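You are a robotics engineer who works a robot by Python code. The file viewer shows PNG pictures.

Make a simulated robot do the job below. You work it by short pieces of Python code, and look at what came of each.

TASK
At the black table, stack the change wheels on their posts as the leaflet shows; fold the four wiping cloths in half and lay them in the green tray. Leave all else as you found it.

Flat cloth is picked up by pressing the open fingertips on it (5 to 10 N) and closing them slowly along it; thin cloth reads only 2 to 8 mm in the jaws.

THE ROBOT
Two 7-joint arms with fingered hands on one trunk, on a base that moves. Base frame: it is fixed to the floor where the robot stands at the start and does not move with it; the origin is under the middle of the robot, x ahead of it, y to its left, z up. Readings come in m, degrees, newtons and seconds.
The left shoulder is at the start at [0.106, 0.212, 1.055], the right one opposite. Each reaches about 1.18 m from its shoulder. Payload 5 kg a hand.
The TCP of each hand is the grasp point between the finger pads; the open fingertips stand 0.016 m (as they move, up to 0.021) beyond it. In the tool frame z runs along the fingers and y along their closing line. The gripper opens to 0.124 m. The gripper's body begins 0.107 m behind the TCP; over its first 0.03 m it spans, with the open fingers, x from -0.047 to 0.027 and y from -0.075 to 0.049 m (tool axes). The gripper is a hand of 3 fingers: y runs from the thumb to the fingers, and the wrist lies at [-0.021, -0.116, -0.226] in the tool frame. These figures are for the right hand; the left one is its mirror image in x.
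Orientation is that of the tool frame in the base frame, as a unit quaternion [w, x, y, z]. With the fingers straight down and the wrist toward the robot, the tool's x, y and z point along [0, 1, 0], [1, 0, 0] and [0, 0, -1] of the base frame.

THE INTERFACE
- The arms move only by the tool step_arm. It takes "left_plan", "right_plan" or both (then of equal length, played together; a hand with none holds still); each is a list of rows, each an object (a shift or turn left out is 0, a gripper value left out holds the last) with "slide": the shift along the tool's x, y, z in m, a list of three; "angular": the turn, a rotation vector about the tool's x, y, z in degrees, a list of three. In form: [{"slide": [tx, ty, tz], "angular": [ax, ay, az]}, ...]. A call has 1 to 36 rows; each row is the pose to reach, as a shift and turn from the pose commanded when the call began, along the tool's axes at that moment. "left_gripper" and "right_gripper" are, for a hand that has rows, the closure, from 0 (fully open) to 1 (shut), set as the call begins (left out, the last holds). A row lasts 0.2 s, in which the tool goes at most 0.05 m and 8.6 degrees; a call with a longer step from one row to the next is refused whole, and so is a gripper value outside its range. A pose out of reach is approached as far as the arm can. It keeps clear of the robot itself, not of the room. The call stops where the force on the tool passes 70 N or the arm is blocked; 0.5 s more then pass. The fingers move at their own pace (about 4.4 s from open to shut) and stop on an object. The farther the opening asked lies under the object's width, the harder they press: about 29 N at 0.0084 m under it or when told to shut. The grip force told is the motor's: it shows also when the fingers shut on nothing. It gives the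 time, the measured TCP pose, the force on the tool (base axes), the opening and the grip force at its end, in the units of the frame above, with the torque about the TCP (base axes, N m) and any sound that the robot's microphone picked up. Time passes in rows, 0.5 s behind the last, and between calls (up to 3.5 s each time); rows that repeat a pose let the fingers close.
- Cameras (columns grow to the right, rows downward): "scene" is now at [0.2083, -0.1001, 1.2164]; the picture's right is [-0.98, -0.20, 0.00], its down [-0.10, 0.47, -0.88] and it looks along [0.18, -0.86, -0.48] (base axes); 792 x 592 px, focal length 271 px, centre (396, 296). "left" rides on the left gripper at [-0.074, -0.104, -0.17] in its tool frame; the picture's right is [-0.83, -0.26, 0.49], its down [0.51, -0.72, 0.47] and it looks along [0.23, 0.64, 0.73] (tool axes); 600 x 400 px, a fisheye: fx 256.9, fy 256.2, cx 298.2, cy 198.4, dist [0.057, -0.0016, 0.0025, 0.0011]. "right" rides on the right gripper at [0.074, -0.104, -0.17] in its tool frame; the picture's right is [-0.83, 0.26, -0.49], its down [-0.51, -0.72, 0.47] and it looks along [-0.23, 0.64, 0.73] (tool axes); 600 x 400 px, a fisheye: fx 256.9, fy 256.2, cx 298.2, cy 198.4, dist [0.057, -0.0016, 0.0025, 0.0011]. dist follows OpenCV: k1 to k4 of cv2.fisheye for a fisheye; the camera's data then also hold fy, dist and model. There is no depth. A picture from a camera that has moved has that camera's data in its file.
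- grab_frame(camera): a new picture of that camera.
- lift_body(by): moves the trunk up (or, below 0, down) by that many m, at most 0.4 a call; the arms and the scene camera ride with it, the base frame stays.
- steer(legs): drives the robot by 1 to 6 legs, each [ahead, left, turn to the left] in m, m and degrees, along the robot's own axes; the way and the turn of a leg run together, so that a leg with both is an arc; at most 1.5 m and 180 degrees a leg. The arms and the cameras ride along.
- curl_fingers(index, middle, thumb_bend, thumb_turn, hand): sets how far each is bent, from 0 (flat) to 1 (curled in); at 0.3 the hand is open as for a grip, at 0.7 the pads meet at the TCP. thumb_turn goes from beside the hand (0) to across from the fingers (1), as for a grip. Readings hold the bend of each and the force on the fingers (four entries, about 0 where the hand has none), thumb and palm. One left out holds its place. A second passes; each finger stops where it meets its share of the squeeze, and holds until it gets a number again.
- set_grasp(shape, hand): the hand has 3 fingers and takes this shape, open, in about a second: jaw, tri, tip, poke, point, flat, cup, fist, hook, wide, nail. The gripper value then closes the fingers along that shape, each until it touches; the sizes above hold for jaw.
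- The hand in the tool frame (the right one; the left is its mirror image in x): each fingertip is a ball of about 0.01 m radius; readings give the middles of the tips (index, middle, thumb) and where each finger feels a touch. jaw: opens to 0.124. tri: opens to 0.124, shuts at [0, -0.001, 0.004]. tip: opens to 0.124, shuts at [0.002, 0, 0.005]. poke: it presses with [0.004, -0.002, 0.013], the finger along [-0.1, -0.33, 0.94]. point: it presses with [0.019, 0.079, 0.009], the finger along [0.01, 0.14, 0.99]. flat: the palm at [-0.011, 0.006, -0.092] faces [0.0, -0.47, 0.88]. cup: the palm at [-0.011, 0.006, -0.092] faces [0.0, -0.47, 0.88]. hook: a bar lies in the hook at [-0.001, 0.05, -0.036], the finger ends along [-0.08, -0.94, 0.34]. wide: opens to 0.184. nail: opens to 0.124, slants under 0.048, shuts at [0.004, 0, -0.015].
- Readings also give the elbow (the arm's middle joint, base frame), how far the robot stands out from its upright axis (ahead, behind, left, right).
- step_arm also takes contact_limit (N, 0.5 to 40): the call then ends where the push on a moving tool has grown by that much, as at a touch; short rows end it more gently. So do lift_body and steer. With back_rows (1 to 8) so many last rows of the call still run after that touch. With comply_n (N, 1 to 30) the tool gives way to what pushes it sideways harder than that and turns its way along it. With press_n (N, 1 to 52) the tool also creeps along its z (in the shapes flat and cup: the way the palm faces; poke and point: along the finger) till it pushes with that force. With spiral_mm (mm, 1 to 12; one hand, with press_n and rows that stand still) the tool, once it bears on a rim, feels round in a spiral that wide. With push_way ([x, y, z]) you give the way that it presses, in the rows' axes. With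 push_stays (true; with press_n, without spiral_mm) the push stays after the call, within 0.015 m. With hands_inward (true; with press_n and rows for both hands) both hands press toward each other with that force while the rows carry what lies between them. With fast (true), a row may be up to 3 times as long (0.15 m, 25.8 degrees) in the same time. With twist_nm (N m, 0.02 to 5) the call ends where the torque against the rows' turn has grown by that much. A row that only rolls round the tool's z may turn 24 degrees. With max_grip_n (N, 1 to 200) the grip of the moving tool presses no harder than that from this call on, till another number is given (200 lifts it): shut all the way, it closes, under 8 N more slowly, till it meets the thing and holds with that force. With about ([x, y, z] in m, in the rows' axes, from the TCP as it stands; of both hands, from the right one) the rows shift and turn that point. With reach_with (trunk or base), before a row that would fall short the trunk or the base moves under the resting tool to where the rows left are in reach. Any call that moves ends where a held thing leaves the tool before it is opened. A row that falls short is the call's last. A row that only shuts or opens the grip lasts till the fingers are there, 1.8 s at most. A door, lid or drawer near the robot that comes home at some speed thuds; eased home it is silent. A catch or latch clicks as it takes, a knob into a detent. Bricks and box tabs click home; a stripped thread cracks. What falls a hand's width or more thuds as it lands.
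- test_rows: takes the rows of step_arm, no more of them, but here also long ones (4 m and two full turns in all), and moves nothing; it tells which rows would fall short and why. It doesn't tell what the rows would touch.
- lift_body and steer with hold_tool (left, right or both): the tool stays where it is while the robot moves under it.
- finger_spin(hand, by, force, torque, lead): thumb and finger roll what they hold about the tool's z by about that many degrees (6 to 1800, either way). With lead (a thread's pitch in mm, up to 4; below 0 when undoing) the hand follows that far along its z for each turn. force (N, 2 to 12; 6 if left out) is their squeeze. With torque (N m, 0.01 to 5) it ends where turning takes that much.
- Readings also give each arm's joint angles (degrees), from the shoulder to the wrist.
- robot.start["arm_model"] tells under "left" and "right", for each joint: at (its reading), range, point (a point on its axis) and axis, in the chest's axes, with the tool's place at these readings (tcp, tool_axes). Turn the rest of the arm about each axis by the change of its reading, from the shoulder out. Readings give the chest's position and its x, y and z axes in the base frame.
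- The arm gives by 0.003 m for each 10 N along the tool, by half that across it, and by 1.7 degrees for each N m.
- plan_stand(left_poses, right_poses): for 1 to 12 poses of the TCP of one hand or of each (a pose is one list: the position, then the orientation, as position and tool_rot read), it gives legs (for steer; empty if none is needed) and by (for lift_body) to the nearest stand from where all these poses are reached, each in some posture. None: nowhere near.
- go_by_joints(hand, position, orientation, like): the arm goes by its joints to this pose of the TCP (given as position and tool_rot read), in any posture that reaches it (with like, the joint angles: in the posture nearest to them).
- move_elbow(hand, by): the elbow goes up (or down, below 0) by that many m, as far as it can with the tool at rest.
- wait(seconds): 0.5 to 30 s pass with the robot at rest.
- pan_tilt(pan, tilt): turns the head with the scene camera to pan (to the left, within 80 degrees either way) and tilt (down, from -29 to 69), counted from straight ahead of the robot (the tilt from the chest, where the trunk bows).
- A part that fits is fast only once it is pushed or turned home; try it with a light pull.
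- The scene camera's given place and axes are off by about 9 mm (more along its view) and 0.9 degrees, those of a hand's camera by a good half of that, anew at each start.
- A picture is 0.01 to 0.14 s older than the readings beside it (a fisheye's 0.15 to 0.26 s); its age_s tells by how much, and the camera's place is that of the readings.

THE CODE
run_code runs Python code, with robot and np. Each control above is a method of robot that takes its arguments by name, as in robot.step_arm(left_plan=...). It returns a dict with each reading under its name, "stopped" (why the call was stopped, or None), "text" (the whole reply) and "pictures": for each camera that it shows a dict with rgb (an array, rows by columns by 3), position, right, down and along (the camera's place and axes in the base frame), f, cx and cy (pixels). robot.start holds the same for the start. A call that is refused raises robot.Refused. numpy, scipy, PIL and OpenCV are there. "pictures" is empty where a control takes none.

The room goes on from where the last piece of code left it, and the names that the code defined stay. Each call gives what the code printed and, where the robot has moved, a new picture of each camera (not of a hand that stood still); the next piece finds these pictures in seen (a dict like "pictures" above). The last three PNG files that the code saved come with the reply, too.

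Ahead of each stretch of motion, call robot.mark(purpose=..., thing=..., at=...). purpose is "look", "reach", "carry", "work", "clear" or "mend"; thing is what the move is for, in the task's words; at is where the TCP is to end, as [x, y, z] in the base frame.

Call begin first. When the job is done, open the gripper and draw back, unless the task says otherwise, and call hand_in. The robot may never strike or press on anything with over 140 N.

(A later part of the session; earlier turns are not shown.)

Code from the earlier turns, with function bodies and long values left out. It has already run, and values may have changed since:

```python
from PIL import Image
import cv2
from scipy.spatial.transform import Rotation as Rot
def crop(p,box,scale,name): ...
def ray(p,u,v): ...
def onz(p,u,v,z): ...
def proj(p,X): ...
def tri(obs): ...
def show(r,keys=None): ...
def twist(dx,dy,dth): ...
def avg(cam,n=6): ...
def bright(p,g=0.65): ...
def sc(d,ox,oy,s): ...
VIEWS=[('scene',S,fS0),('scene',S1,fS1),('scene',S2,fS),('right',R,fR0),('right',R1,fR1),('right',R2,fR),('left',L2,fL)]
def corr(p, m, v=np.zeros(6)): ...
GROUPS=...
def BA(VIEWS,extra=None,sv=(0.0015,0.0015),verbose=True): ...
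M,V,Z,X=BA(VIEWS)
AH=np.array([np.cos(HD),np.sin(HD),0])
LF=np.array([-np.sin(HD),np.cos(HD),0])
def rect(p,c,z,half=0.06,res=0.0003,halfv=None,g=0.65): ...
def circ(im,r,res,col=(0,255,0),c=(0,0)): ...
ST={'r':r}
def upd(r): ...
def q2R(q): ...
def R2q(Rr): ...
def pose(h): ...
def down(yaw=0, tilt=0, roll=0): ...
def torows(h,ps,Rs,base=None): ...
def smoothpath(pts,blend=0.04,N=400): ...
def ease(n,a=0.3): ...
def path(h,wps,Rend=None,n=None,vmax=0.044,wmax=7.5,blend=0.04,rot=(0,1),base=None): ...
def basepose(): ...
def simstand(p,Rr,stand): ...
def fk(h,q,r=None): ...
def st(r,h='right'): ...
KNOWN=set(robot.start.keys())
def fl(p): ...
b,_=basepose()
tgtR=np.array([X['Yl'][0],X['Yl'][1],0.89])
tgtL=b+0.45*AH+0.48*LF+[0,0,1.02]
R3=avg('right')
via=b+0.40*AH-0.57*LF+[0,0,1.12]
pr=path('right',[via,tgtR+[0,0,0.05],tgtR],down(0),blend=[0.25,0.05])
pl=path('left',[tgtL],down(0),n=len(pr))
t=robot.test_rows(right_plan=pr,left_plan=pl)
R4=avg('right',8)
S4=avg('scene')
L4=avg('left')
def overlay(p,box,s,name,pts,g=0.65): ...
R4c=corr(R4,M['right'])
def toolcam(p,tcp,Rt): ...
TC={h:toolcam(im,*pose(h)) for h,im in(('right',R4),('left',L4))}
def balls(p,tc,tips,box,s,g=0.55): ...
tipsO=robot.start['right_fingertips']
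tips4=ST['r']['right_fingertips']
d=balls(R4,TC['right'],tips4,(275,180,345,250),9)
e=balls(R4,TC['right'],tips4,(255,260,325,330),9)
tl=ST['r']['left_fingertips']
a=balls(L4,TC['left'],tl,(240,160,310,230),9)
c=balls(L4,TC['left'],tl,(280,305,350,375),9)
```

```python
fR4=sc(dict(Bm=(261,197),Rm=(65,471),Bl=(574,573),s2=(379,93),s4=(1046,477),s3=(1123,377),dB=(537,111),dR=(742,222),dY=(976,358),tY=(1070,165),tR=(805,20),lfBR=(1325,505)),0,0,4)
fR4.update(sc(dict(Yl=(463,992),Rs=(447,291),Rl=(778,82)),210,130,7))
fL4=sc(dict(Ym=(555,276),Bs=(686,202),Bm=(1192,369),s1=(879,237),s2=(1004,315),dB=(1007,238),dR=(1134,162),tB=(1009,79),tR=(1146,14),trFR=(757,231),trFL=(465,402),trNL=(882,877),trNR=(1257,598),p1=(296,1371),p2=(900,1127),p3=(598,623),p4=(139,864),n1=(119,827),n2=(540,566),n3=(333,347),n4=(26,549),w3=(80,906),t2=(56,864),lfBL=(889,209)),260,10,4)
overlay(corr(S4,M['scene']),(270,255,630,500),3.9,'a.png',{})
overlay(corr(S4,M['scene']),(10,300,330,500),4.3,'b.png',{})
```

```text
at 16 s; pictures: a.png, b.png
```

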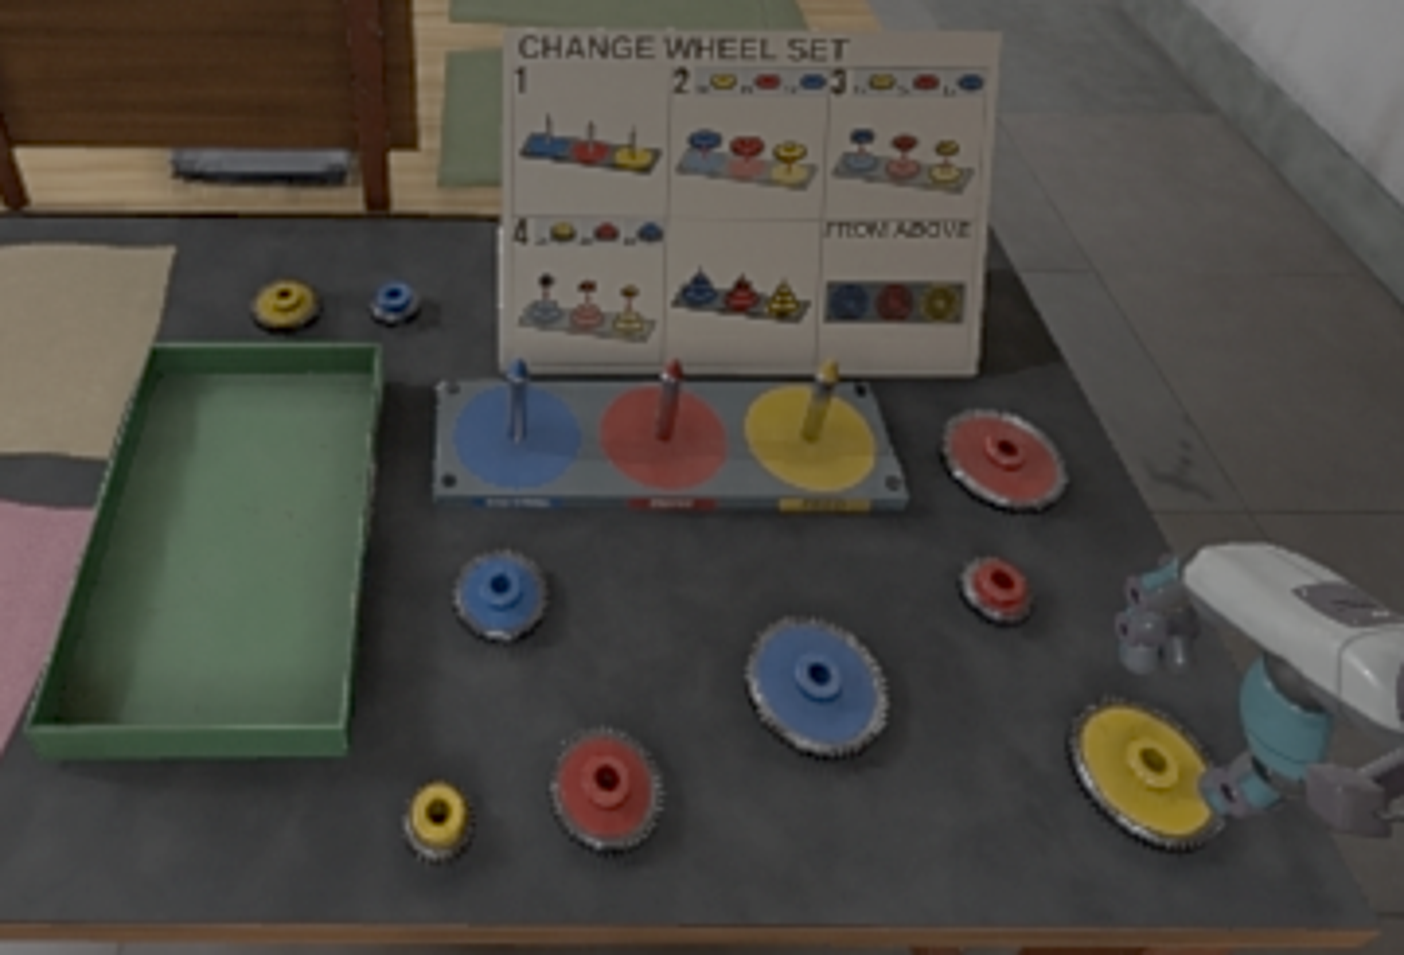

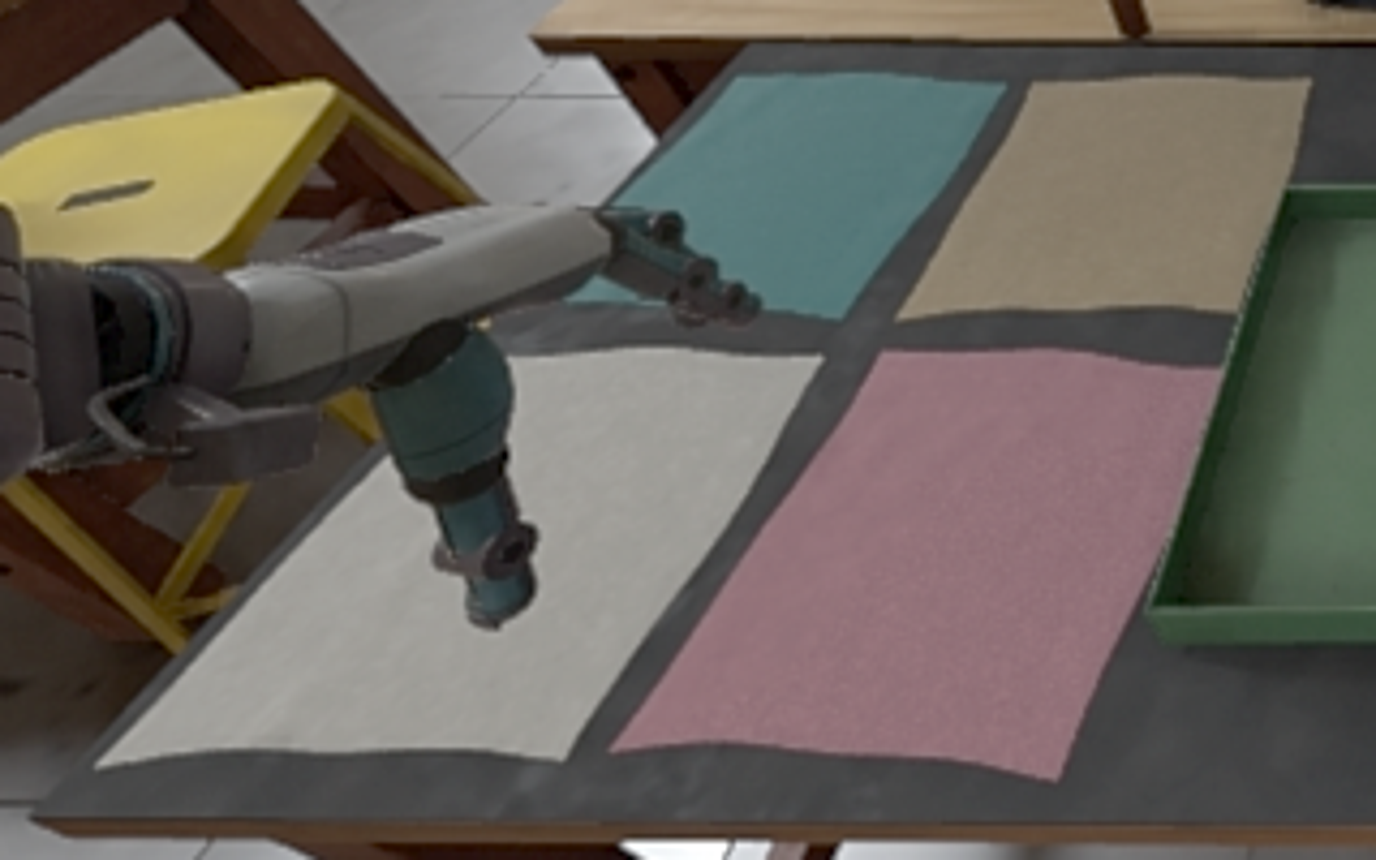

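```python
fS4=sc(dict(Ym=(285,293),Bs=(394,293),Bm=(500,584),Ys=(437,812),Rm=(607,777),Bl=(818,674),Rl=(1005,448),Rs=(1001,580),Yl=(1153,761),tB=(518,359),tR=(675,359),tY=(831,360),s1=(452,387),s2=(449,481),s3=(860,390),s4=(893,483),dB=(518,436),dR=(663,437),dY=(809,437),trNR=(349,726),trNL=(28,727),trFL=(152,346),trFR=(381,346),lfTR=(1002,32),lfTL=(505,28),lfBR=(978,375),cNR=(1380,931)),270,255,3.9)
fS4.update(sc(dict(cNL=(31,817),w1=(92,769),w2=(566,762),w3=(826,356),p1=(607,752),p2=(1059,781),p4=(880,351),t2=(843,320),t3=(1006,84),t4=(738,75),n1=(893,322),n3=(1312,78),n4=(1031,84),cFL=(750,44)),10,300,4.3))
VIEWS+= [('scene',S4,fS4),('right',R4,fR4),('left',L4,fL4)]
TC['right']['position']=np.array([0.074,-0.104,-0.170]); TC['left']['position']=np.array([-0.074,-0.104,-0.170])
TIPOBS={'right':[(tipsO[0],(285+222/9,155+274/9)),(tipsO[1],(285+400/9,155+387/9)),(tips4[0],(275+232/9,180+(925-630)/9))],
        'left':[(tl[0],(240+390/9,160+335/9)),(tl[1],(240+220/9,160+440/9))]}
def extra(M,V,Z,X):
    return np.concatenate([(proj(corr(TC[h],M[h]),t)[0]-uv)/0.8 for h in TIPOBS for t,uv in TIPOBS[h]])
M,V,Z,X=BA(VIEWS,extra,sv=(0.0025,0.005))
print(extra(M,V,Z,X).round(1))
for k in GROUPS['hub']+GROUPS['tip']: print(k,X[k].round(4))
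def told(k,i,h='right'):
    # where the arm's own reckoning must go to be at true point k, as seen from view i
    c,p,f=VIEWS[i]; q=corr(p,M[c]); o=q['position']; v=V[i]
    x=X[k] if isinstance(k,str) else np.array(k)
    return o+Rot.from_rotvec(v[3:]).inv().apply(x-o-v[:3])
print(told('Yl',8),onz(corr(R4,M['right']),*fR4['Yl'],told('Yl',8)[2]))
```

```text
scene [2.2 4.4 2.5] [ 0.01 -0.03 -0.41]
right [ 1.6  1.5 -0.5] [ 0.02  0.09 -0.04]
left [-0.4 -8.  -3.6] [ 0.37  0.11 -0.29]
scene [-1.2  0.9  0.7] [0.02 0.03 0.11] rms 0.34 []
scene [-0.3  0.1 -0.5] [-0.01 -0.01 -0.02] rms 0.32 [('t1', [-1.3, 0.1])]
scene [ 0.9  0.1 -0.5] [-0.02  0.06 -0.03] rms 0.33 []
right [-0.6  2.4 -2.1] [-0.34 -0.    0.  ] rms 0.39 []
right [ 0.4 -0.9 -0.1] [-0.07  0.16  0.08] rms 0.33 []
right [-0.9  1.3 -1.9] [ 0.15 -0.25 -0.11] rms 0.38 []
left [-1.5 -0.8  1.6] [-0.13  0.01 -0.28] rms 0.23 []
scene [-0.4 -0.7 -0.9] [-0.01 -0.01  0.  ] rms 0.26 []
right [4.9 0.6 1.5] [-0.17 -0.59  0.18] rms 0.25 []
left [ 1.1 -4.8  2.7] [-0.18  0.12  0.24] rms 0.93 [('tB', [0.7, 1.3]), ('p1', [-5.0, 3.5])]
{'table': np.float64(0.797), 'cloth': np.float64(0.7995), 'hub': np.float64(0.8216), 'plate': np.float64(0.8158), 'tip': np.float64(0.9085), 'tray': np.float64(0.8371)}
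[-0.2  0.2  0.1  0.   0.9 -0.2  0.5  0.2 -0.3 -0. ]
Ym [ 0.2123 -1.1255  0.8216]
Bs [ 0.1119 -1.1433  0.8214]
Bm [-0.0275 -0.8724  0.8216]
Ys [-0.0124 -0.7205  0.8217]
Rm [-0.1116 -0.7558  0.8217]
Bl [-0.247  -0.8427  0.8215]
Rl [-0.4125 -1.0526  0.8214]
Rs [-0.3834 -0.9318  0.8216]
Yl [-0.4501 -0.8188  0.8217]
tB [-0.0218 -1.0077  0.9084]
tR [-0.14   -1.0262  0.9082]
tY [-0.2578 -1.0435  0.9088]
[-0.45788132 -0.81846582  0.82050731] [-0.45769797 -0.81847866  0.82050731]
at 16 s; pictures: none, as the robot has not moved
```

```python
fL4.pop('p1')
HUBOFF=np.array([-0.0035,0.0014,0])
hub=np.array([-0.4578,-0.8185,0.8205])
Rg=down(0); g=hub-Rg.apply(HUBOFF); g[2]=0.8315
pr=path('right',[g],Rg,vmax=0.022)
r=upd(robot.step_arm(right_plan=pr,right_gripper=0.61)); st(r)
def handview(h='right',n=6,box=(230,170,370,330),s=7,name='a.png',marks=()):
    p=avg(h,n); tc=corr(TC[h],M[h])
    overlay(dict(tc,rgb=p['rgb']),box,s,name,{str(i):m for i,m in enumerate(marks)}); return p
R5=handview(marks=[HUBOFF+[0,0,0.011]])
```

```text
t 17.6 stopped None | pos [-0.4537, -0.8168, 0.831] F [0.1, -0.1, -0.1] T [0.02, 0.02, -0.01] w 0.0479 g 0.1
   tips [[0.0081, 0.0326, 0.0057], [-0.015, 0.0337, 0.0048], [0.0004, -0.0357, 0.0037]] ff [0.0, 0.0, 0.1, 0.1, 0.1, 0.1] q [-17.5, 76.7, -8.0, 124.9, 23.1, -42.7, 59.0] elbow [-0.77, -0.414, 1.2422]
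   extra {"right joints allow a turn about the tool's z of": [80.0, -20.0]}
at 18 s; pictures: scene, right, a.png
```

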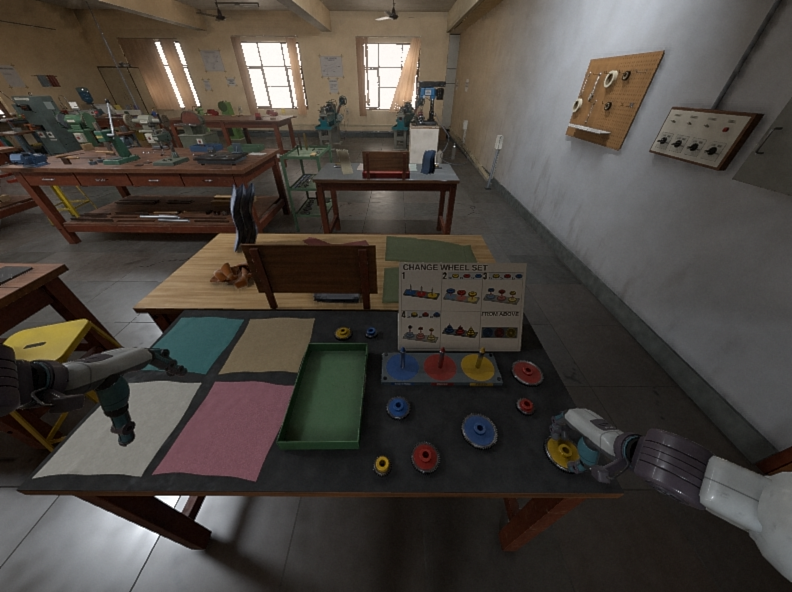

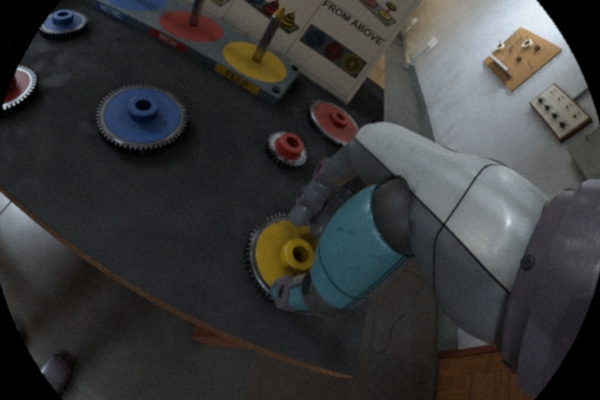

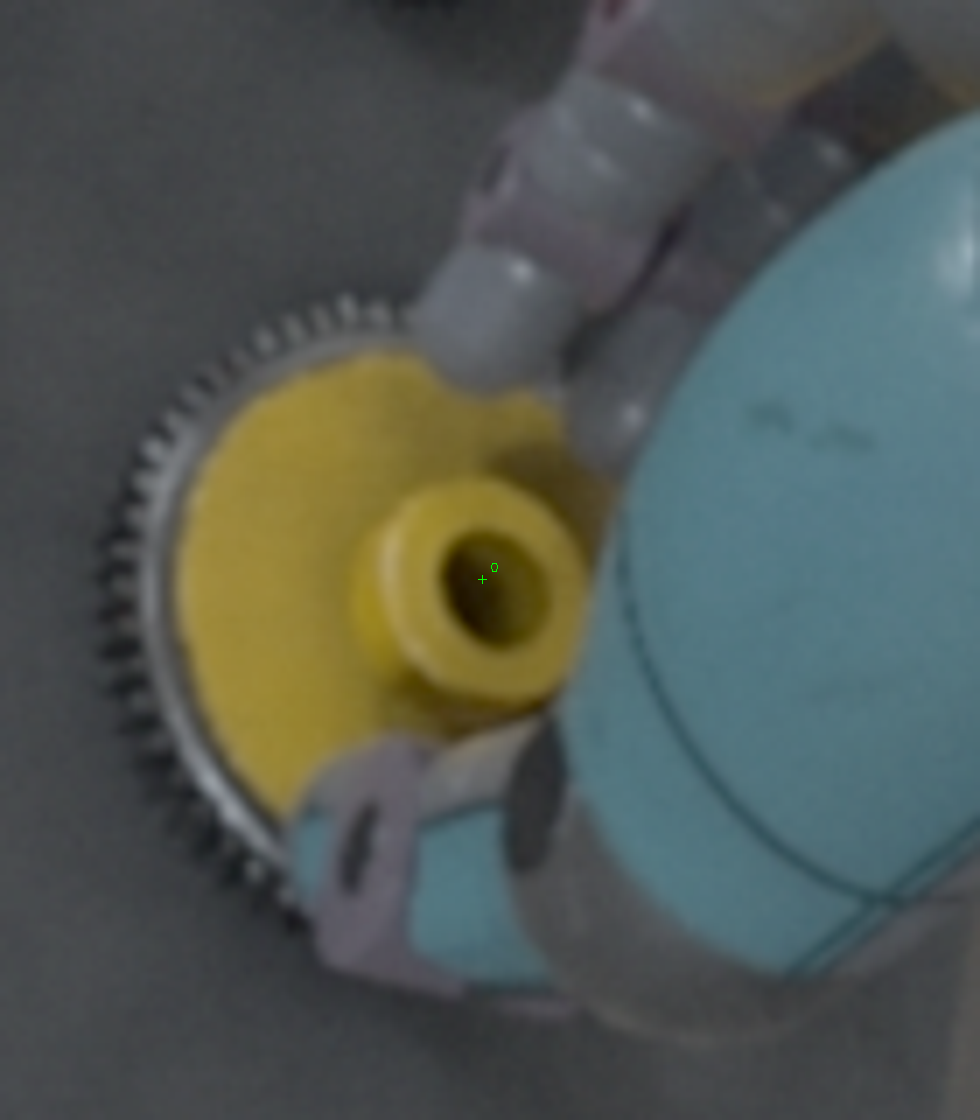

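```python
from scipy.ndimage import map_coordinates, gaussian_filter
from scipy.optimize import minimize
def findcircle(p,c0,z,rad=0.0071,search=0.008,dr=0.0012,chan=None,sign=1,mask=None):
    # centre of a dark bore on the level plane z, in the frame the camera p is given in
    g=p['rgb'].astype(float); g=np.log(g.max(2)+4) if chan is None else chan(g)
    an=np.linspace(0,2*np.pi,48,endpoint=False); e=np.stack([np.cos(an),np.sin(an),0*an],1)
    def score(c,rad=rad):
        C=np.array([c[0],c[1],z]); a=proj(p,C+e*(rad+dr))-0.5; b_=proj(p,C+e*(rad-dr))-0.5
        d=sign*(map_coordinates(g,a.T[::-1],order=1)-map_coordinates(g,b_.T[::-1],order=1))
        if mask is not None: d=d[mask(e)]
        return np.tanh(d/0.35).mean()
    gr=np.arange(-search,search+1e-6,0.001)
    best=max(((score((c0[0]+i,c0[1]+j)),i,j) for i in gr for j in gr))
    s=minimize(lambda v:-score(np.array(c0[:2])+v*1e-3),np.array(best[1:])*1e3,method='Nelder-Mead',options=dict(xatol=0.02,fatol=1e-5,initial_simplex=np.array(best[1:])*1e3+np.array([[0,0],[.5,0],[0,.5]])))
    c=np.array(c0[:2])+s.x*1e-3
    return np.array([c[0],c[1],z]),-s.fun
def camnow(p,h='right'):
    # the hand camera placed by the told tool pose and the fitted mount
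    tc=corr(TC[h],M[h]); t,Rt=pose(h); q=dict(tc); q['rgb']=p['rgb']; q['position']=t+Rt.apply(tc['position'])
    for k in('right','down','along'): q[k]=Rt.apply(tc[k])
    return q
R5c=camnow(R5)
hb,scr=findcircle(R5c,hub,0.8205); print(hb.round(4),scr)
g=hb-Rg.apply(HUBOFF); g[2]=0.827
pr=torows('right',[g,g,g,g],[Rg]*4)
r=upd(robot.step_arm(right_plan=pr,press_n=3)); st(r); print(r['text'][:300])
```

```text
[-0.4591 -0.8187  0.8205] 0.9370926157708844
t 18.7 stopped None | pos [-0.4567, -0.8168, 0.8264] F [0.1, -0.6, 3.1] T [0.17, 0.0, 0.01] w 0.0479 g 0.1
   tips [[0.0081, 0.0326, 0.0057], [-0.015, 0.0337, 0.0048], [0.0, -0.0352, 0.0025]] ff [0.0, 0.0, 0.0, 0.0, 2.9, 0.1] q [-17.8, 76.3, -8.0, 124.4, 22.4, -42.0, 59.0] elbow [-0.769, -0.4111, 1.239]
   extra {'left_mean force': [-0.16, -0.18, -0.03], 'right_mean force': [-0.19, -0.31, 3.45], 'right_touch': [None, None, [0.0057, -0.0391, 0.0163]], "right joints allow a turn about the tool's z of": [170.0, -20.0]}
time: 18.7
left_position: [0.4428, -0.6866, 1.0204]
left_tool_rot: [-0.001, 0.997, 0.074, 0.001]
left_contact_force: [-0.1, -0.5, -0.1]
left_mean force: [-0.16, -0.18, -0.03]
left_ft_torque: [0.06, 0.0, -0.01]
left_width: 0.1237
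left_grip_force: 0.0
left_shape: jaw
left_bend: [0.3, 0.3, 0.3, 0.97]
l
at 19 s; pictures: scene, right
```

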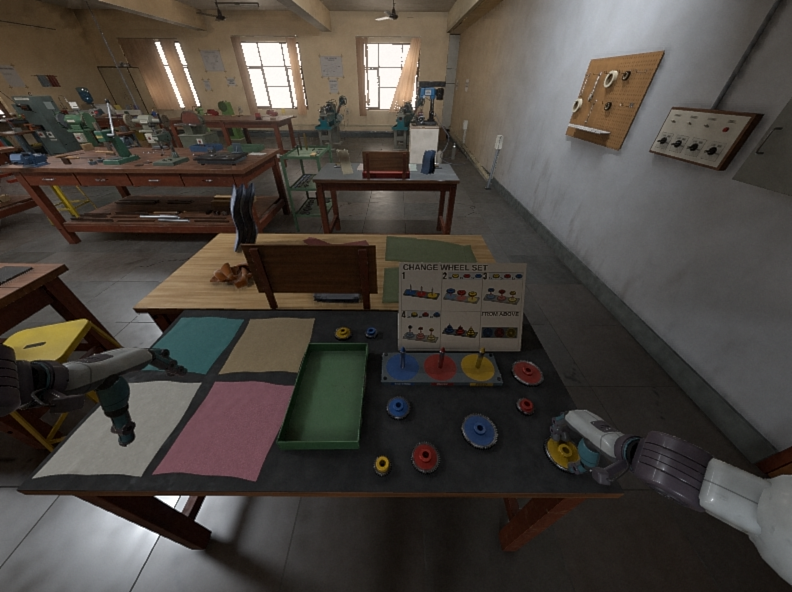

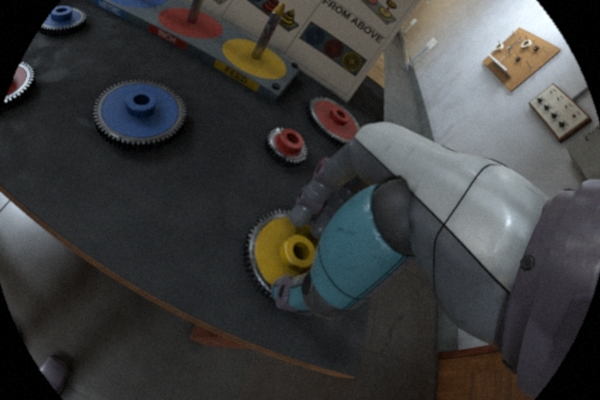

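```python
KNOWN|={"right joints allow a turn about the tool's z of","left joints allow a turn about the tool's z of"}
Z0={'slide':[0,0,0],'angular':[0,0,0]}
r=upd(robot.step_arm(right_plan=[Z0]*2,right_gripper=1.0,press_n=4)); st(r)
R6=handview(marks=[HUBOFF+[0,0,0.004]])
```

```text
t 21.5 stopped None | pos [-0.4554, -0.8166, 0.8317] F [-0.2, 2.8, 14.7] T [0.13, -0.03, -0.2] w 0.0159 g 29.1
   tips [[0.0093, 0.0144, 0.0028], [-0.0157, 0.0205, 0.004], [0.0008, -0.0105, 0.0004]] ff [16.5, 7.6, 0.0, 0.0, 42.8, 0.0] q [-18.5, 76.6, -7.2, 124.9, 22.1, -42.1, 59.5] elbow [-0.77, -0.4109, 1.242]
   extra {'left_mean force': [-0.21, -0.25, -0.08], 'right_mean force': [-0.28, 2.27, 12.44], 'right_touch': [[0.0035, 0.0143, 0.0124], [-0.0115, 0.0161, 0.0138], [-0.0041, -0.0116, 0.0124]]}
at 22 s; pictures: scene, right, a.png
```

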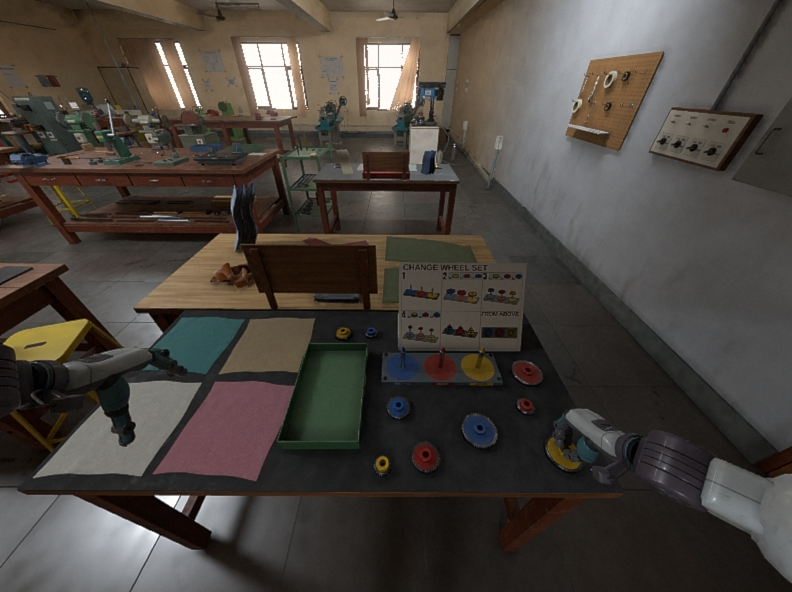

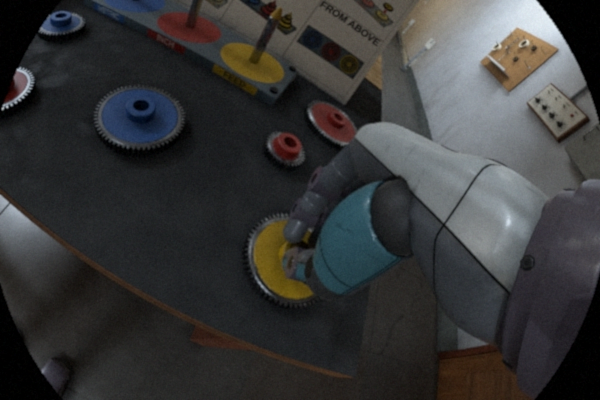

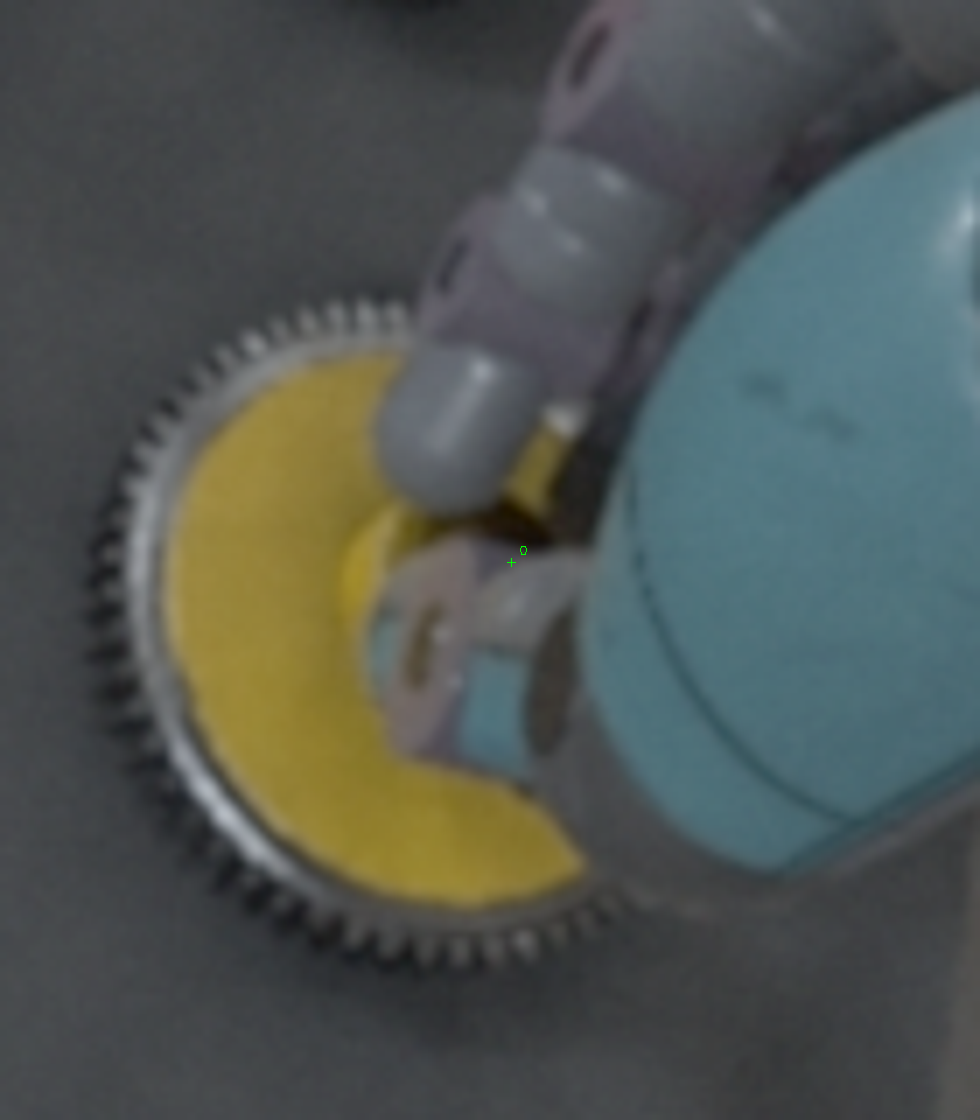

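```python
def drawc(p,box,s,circs,g=0.55):
    im=Image.fromarray(bright(p,g)).crop(box); im=np.array(im.resize((int(im.width*s),int(im.height*s)),Image.BICUBIC))
    an=np.linspace(0,2*np.pi,60)
    for c,rad,col in circs:
        uv=(proj(p,np.array(c)+rad*np.stack([np.cos(an),np.sin(an),0*an],1))-box[:2])*s
        for u,v in uv: cv2.circle(im,(int(u),int(v)),1,col,-1)
    return im
R4v=corr(R4,M['right'],V[8]); out=[]
for k,box,R_ in(('Bl',(95,110,195,195),0.046),('Yl',(220,230,320,315),0.044),('Bm',(35,30,95,81),0.034),('Rs',(240,150,300,201),0.025)):
    c=X[k]; s=700/(box[2]-box[0])
    out.append(drawc(R4v,box,s,[(c,0.007,(0,255,0)),(c,0.015,(0,255,0)),(c-[0,0,0.010],0.015,(255,0,255)),(c-[0,0,0.010],R_,(0,255,255)),(c-[0,0,0.024],R_,(255,0,0))])[:594,:700])
Image.fromarray(np.vstack([np.hstack(out[:2]),np.hstack(out[2:])])).save('a.png')
```

```text
at 22 s; pictures: a.png
```

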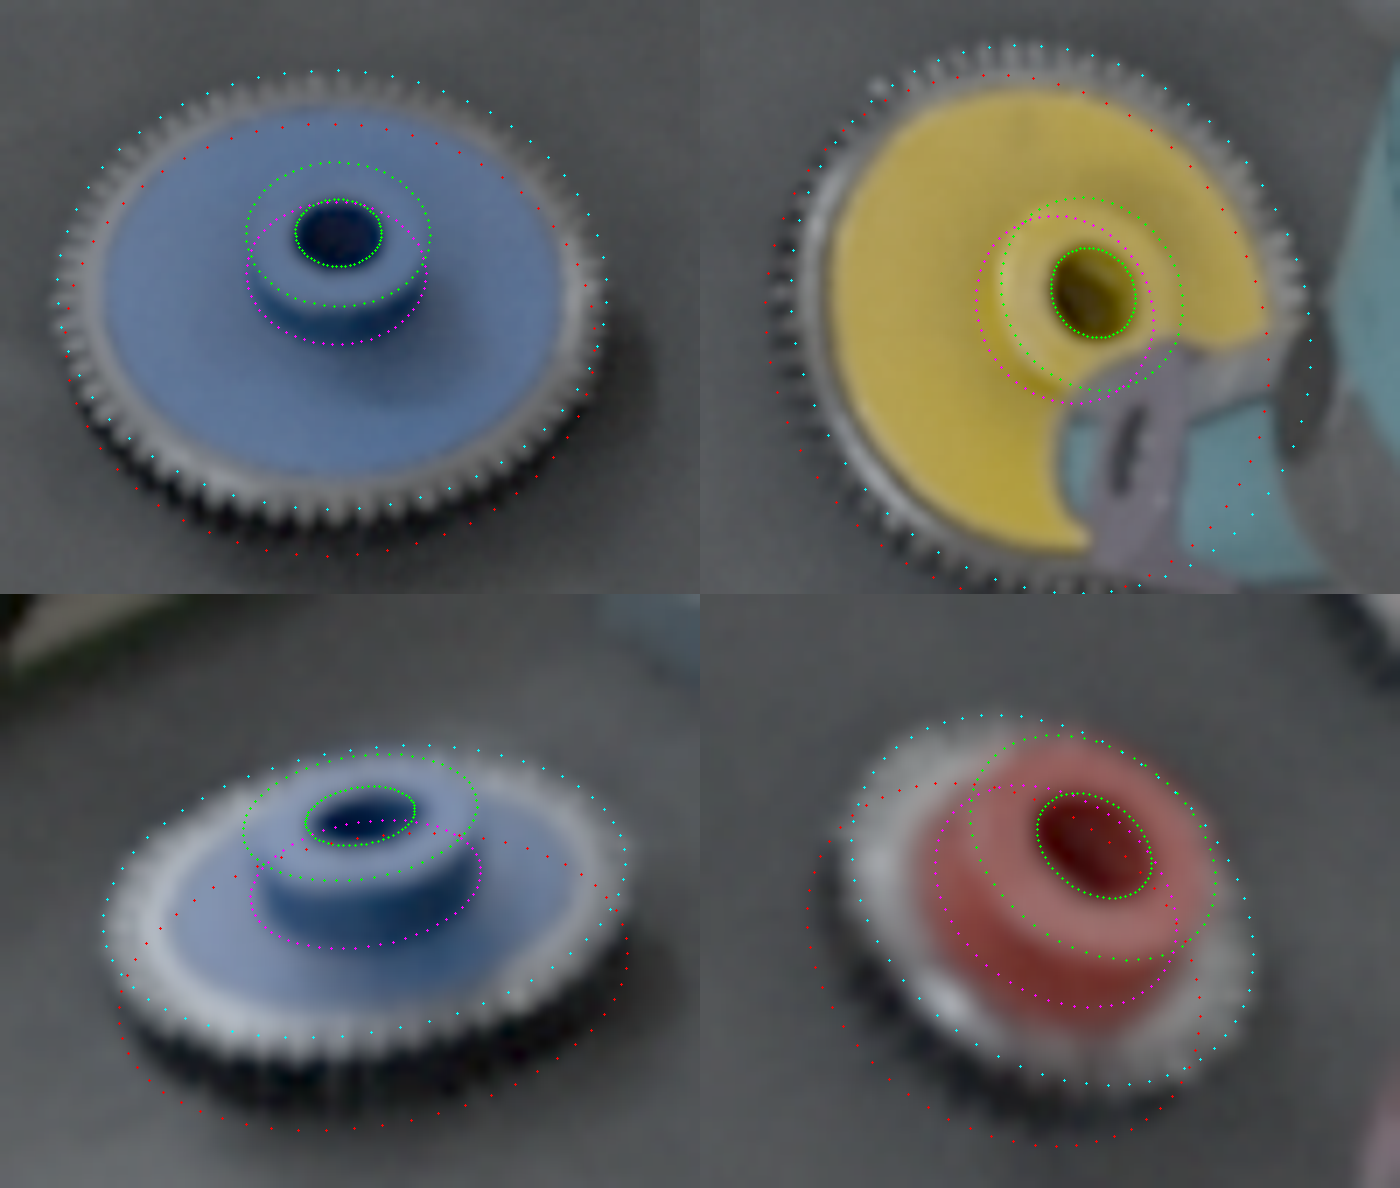

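```python
robot.mark(purpose='mend',thing='large yellow change wheel',at=[-0.456,-0.817,0.814])
p0,_=pose('right')
pr=torows('right',[p0+[0,0,0.006]]*3,[Rg]*3)
r=upd(robot.step_arm(right_plan=pr,right_gripper=0.15)); st(r)
R7=handview(marks=[HUBOFF+[0,0,pose('right')[0][2]-0.820]],box=(220,150,380,360),s=5)
hb,scr=findcircle(camnow(R7),hub,0.820); print(hb.round(4),scr)
```

```text
t 22.5 stopped None | pos [-0.4562, -0.8165, 0.8321] F [0.0, 0.2, 0.0] T [-0.02, 0.0, -0.01] w 0.106 g 0.0
   tips [[0.009, 0.0623, 0.0057], [-0.0163, 0.0623, 0.0049], [0.0006, -0.0649, 0.0041]] ff [0.0, 0.0, 0.1, 0.1, 0.0, 0.0] q [-18.4, 77.0, -7.2, 125.0, 22.7, -42.4, 59.4] elbow [-0.7699, -0.4128, 1.245]
   extra {'left_mean force': [-0.26, -0.44, 0.04], 'right_mean force': [0.08, 0.17, 0.52]}
[-0.4598 -0.8185  0.82  ] 0.9146283510155713
at 23 s; pictures: scene, right, a.png
```

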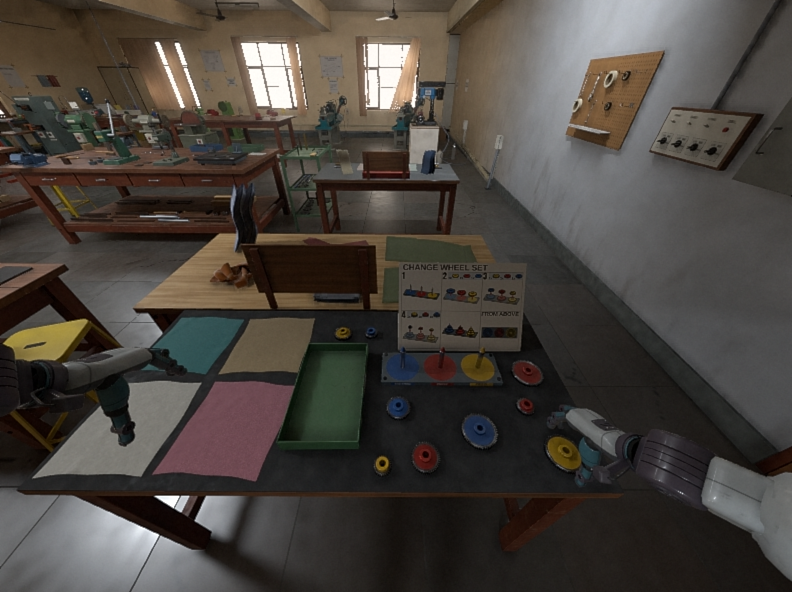

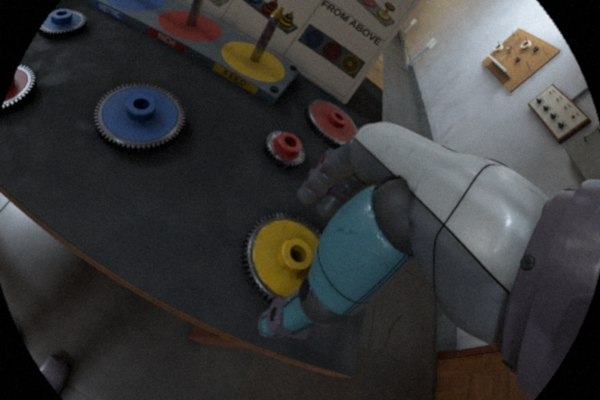

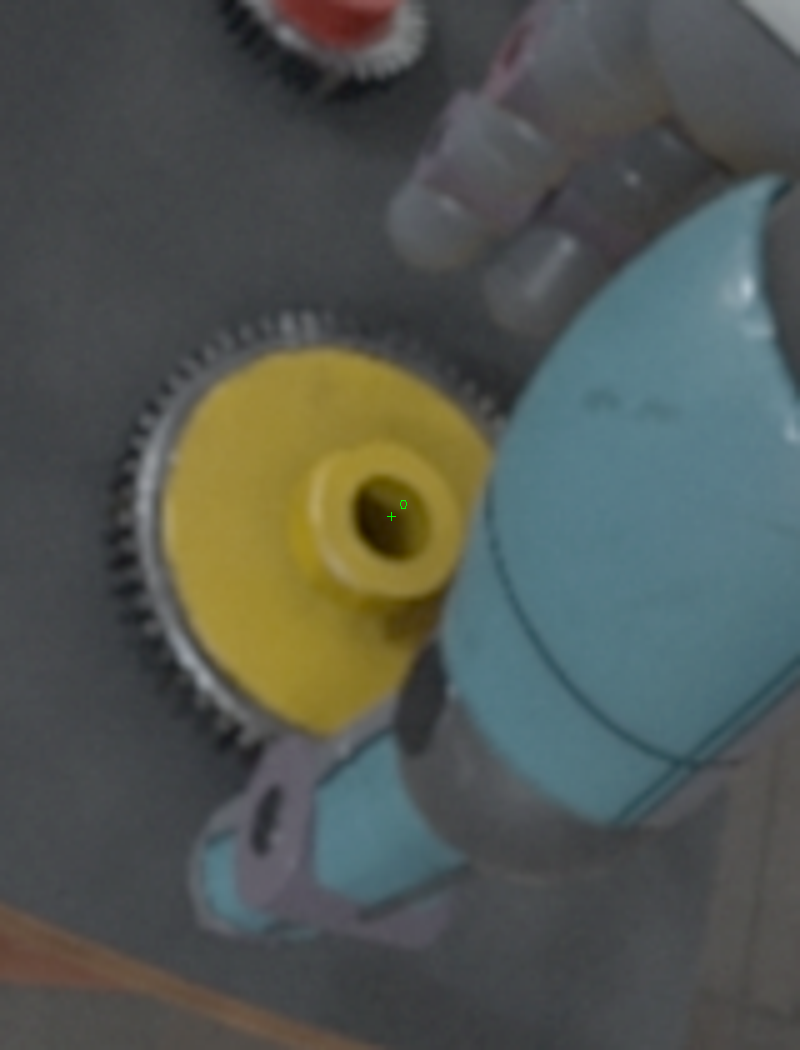

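```python
HUBOFF=np.array([-0.003,0.0,0])
g=hb-Rg.apply(HUBOFF); g[2]=0.8165
p0,_=pose('right')
pr=torows('right',[(p0+g)/2,g,g,g,g],[Rg]*5)
r=upd(robot.step_arm(right_plan=pr,press_n=4)); st(r)
```

```text
t 23.9 stopped None | pos [-0.4572, -0.8183, 0.8135] F [0.3, 1.0, 3.5] T [-0.17, 0.06, -0.02] w 0.1057 g 0.1
   tips [[0.009, 0.0623, 0.0057], [-0.0163, 0.0623, 0.0049], [0.0006, -0.0649, 0.0041]] ff [0.0, 3.1, 0.0, 0.0, 0.2, 0.0] q [-15.7, 74.3, -10.2, 123.0, 21.7, -41.6, 56.9] elbow [-0.7649, -0.4068, 1.223]
   extra {'left_mean force': [-0.02, -0.41, 0.15], 'right_mean force': [0.41, 0.65, 2.85], 'right_touch': [None, [-0.0146, 0.0627, 0.0164], None]}
at 24 s; pictures: scene, right
```

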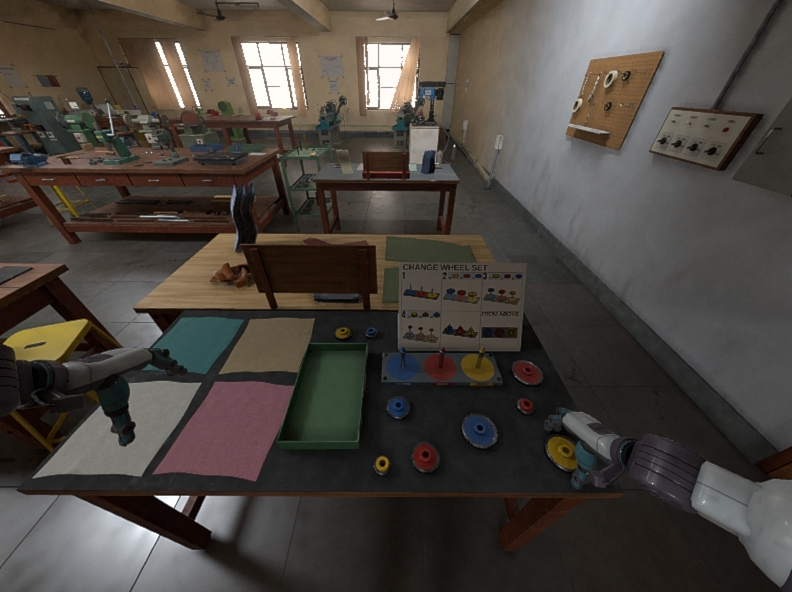

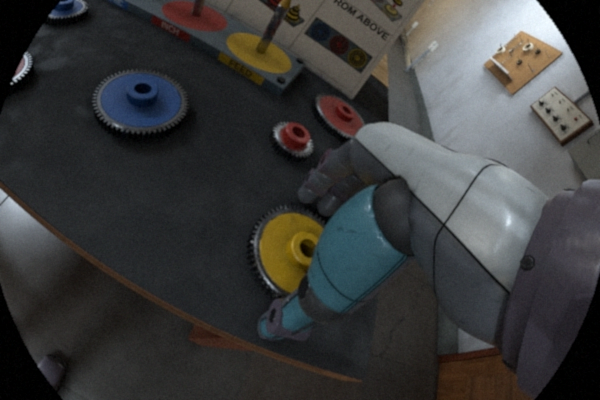

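```python
r=upd(robot.step_arm(right_plan=[Z0]*2,right_gripper=1.0,max_grip_n=7.5)); st(r); print(r['right_tool_rot'],R2q(Rg))
```

```text
t 26.1 stopped None | pos [-0.4573, -0.8185, 0.8138] F [0.5, -1.0, 3.6] T [0.04, 0.06, 0.05] w 0.0811 g 7.5
   tips [[0.0092, 0.0519, 0.0043], [-0.0157, 0.052, 0.0054], [-0.0006, -0.0513, 0.0034]] ff [5.2, 4.7, 0.0, 0.1, 8.6, 0.0] q [-15.2, 74.5, -10.5, 122.9, 22.5, -41.8, 56.6] elbow [-0.765, -0.4088, 1.225]
   extra {'left_mean force': [-0.11, -0.32, 0.08], 'right_mean force': [0.49, -0.78, 3.64], 'right_touch': [[0.0065, 0.0444, 0.0051], [-0.0146, 0.048, 0.0107], [0.0006, -0.0482, 0.0072]]}
[-0.001, 0.997, 0.081, -0.001] [np.float64(0.0), np.float64(0.9970527522269202), np.float64(0.07671902812681866), np.float64(0.0)]
at 26 s; pictures: scene, right
```

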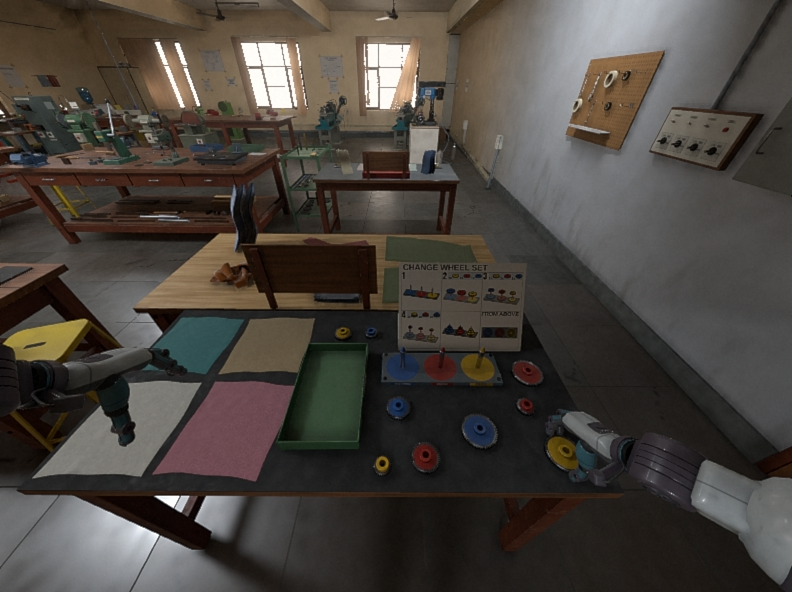

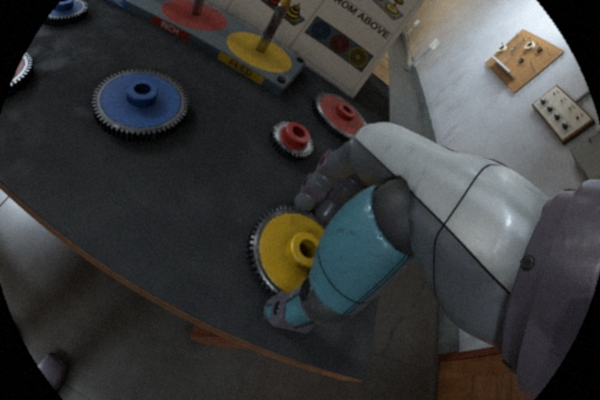

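```python
robot.mark(purpose='carry',thing='large yellow change wheel',at=[-0.262,-1.043,0.832])
p0,R0=pose('right')
pr=torows('right',[p0,p0,p0+[0,0,0.004],p0+[0,0,0.012],p0+[0,0,0.02]],[R0]*5)
r=upd(robot.step_arm(right_plan=pr,right_gripper=1.0,max_grip_n=15)); st(r)
R8=handview(marks=[HUBOFF+[0,0,-0.006]],box=(220,150,380,360),s=5)
```

```text
t 27.6 stopped None | pos [-0.4564, -0.8181, 0.8322] F [0.0, -0.2, -5.4] T [0.02, -0.02, 0.01] w 0.0811 g 14.7
   tips [[0.0082, 0.0509, 0.0053], [-0.0154, 0.0511, 0.0055], [0.0005, -0.0507, 0.0039]] ff [9.7, 4.6, 0.0, 0.1, 14.4, 0.0] q [-18.2, 77.1, -7.4, 124.8, 23.2, -42.0, 58.7] elbow [-0.771, -0.414, 1.2459]
   extra {'right_touch': [[0.0062, 0.0443, 0.0048], [-0.0158, 0.0438, 0.0051], [-0.0003, -0.0426, 0.0047]]}
at 28 s; pictures: scene, right, a.png
```

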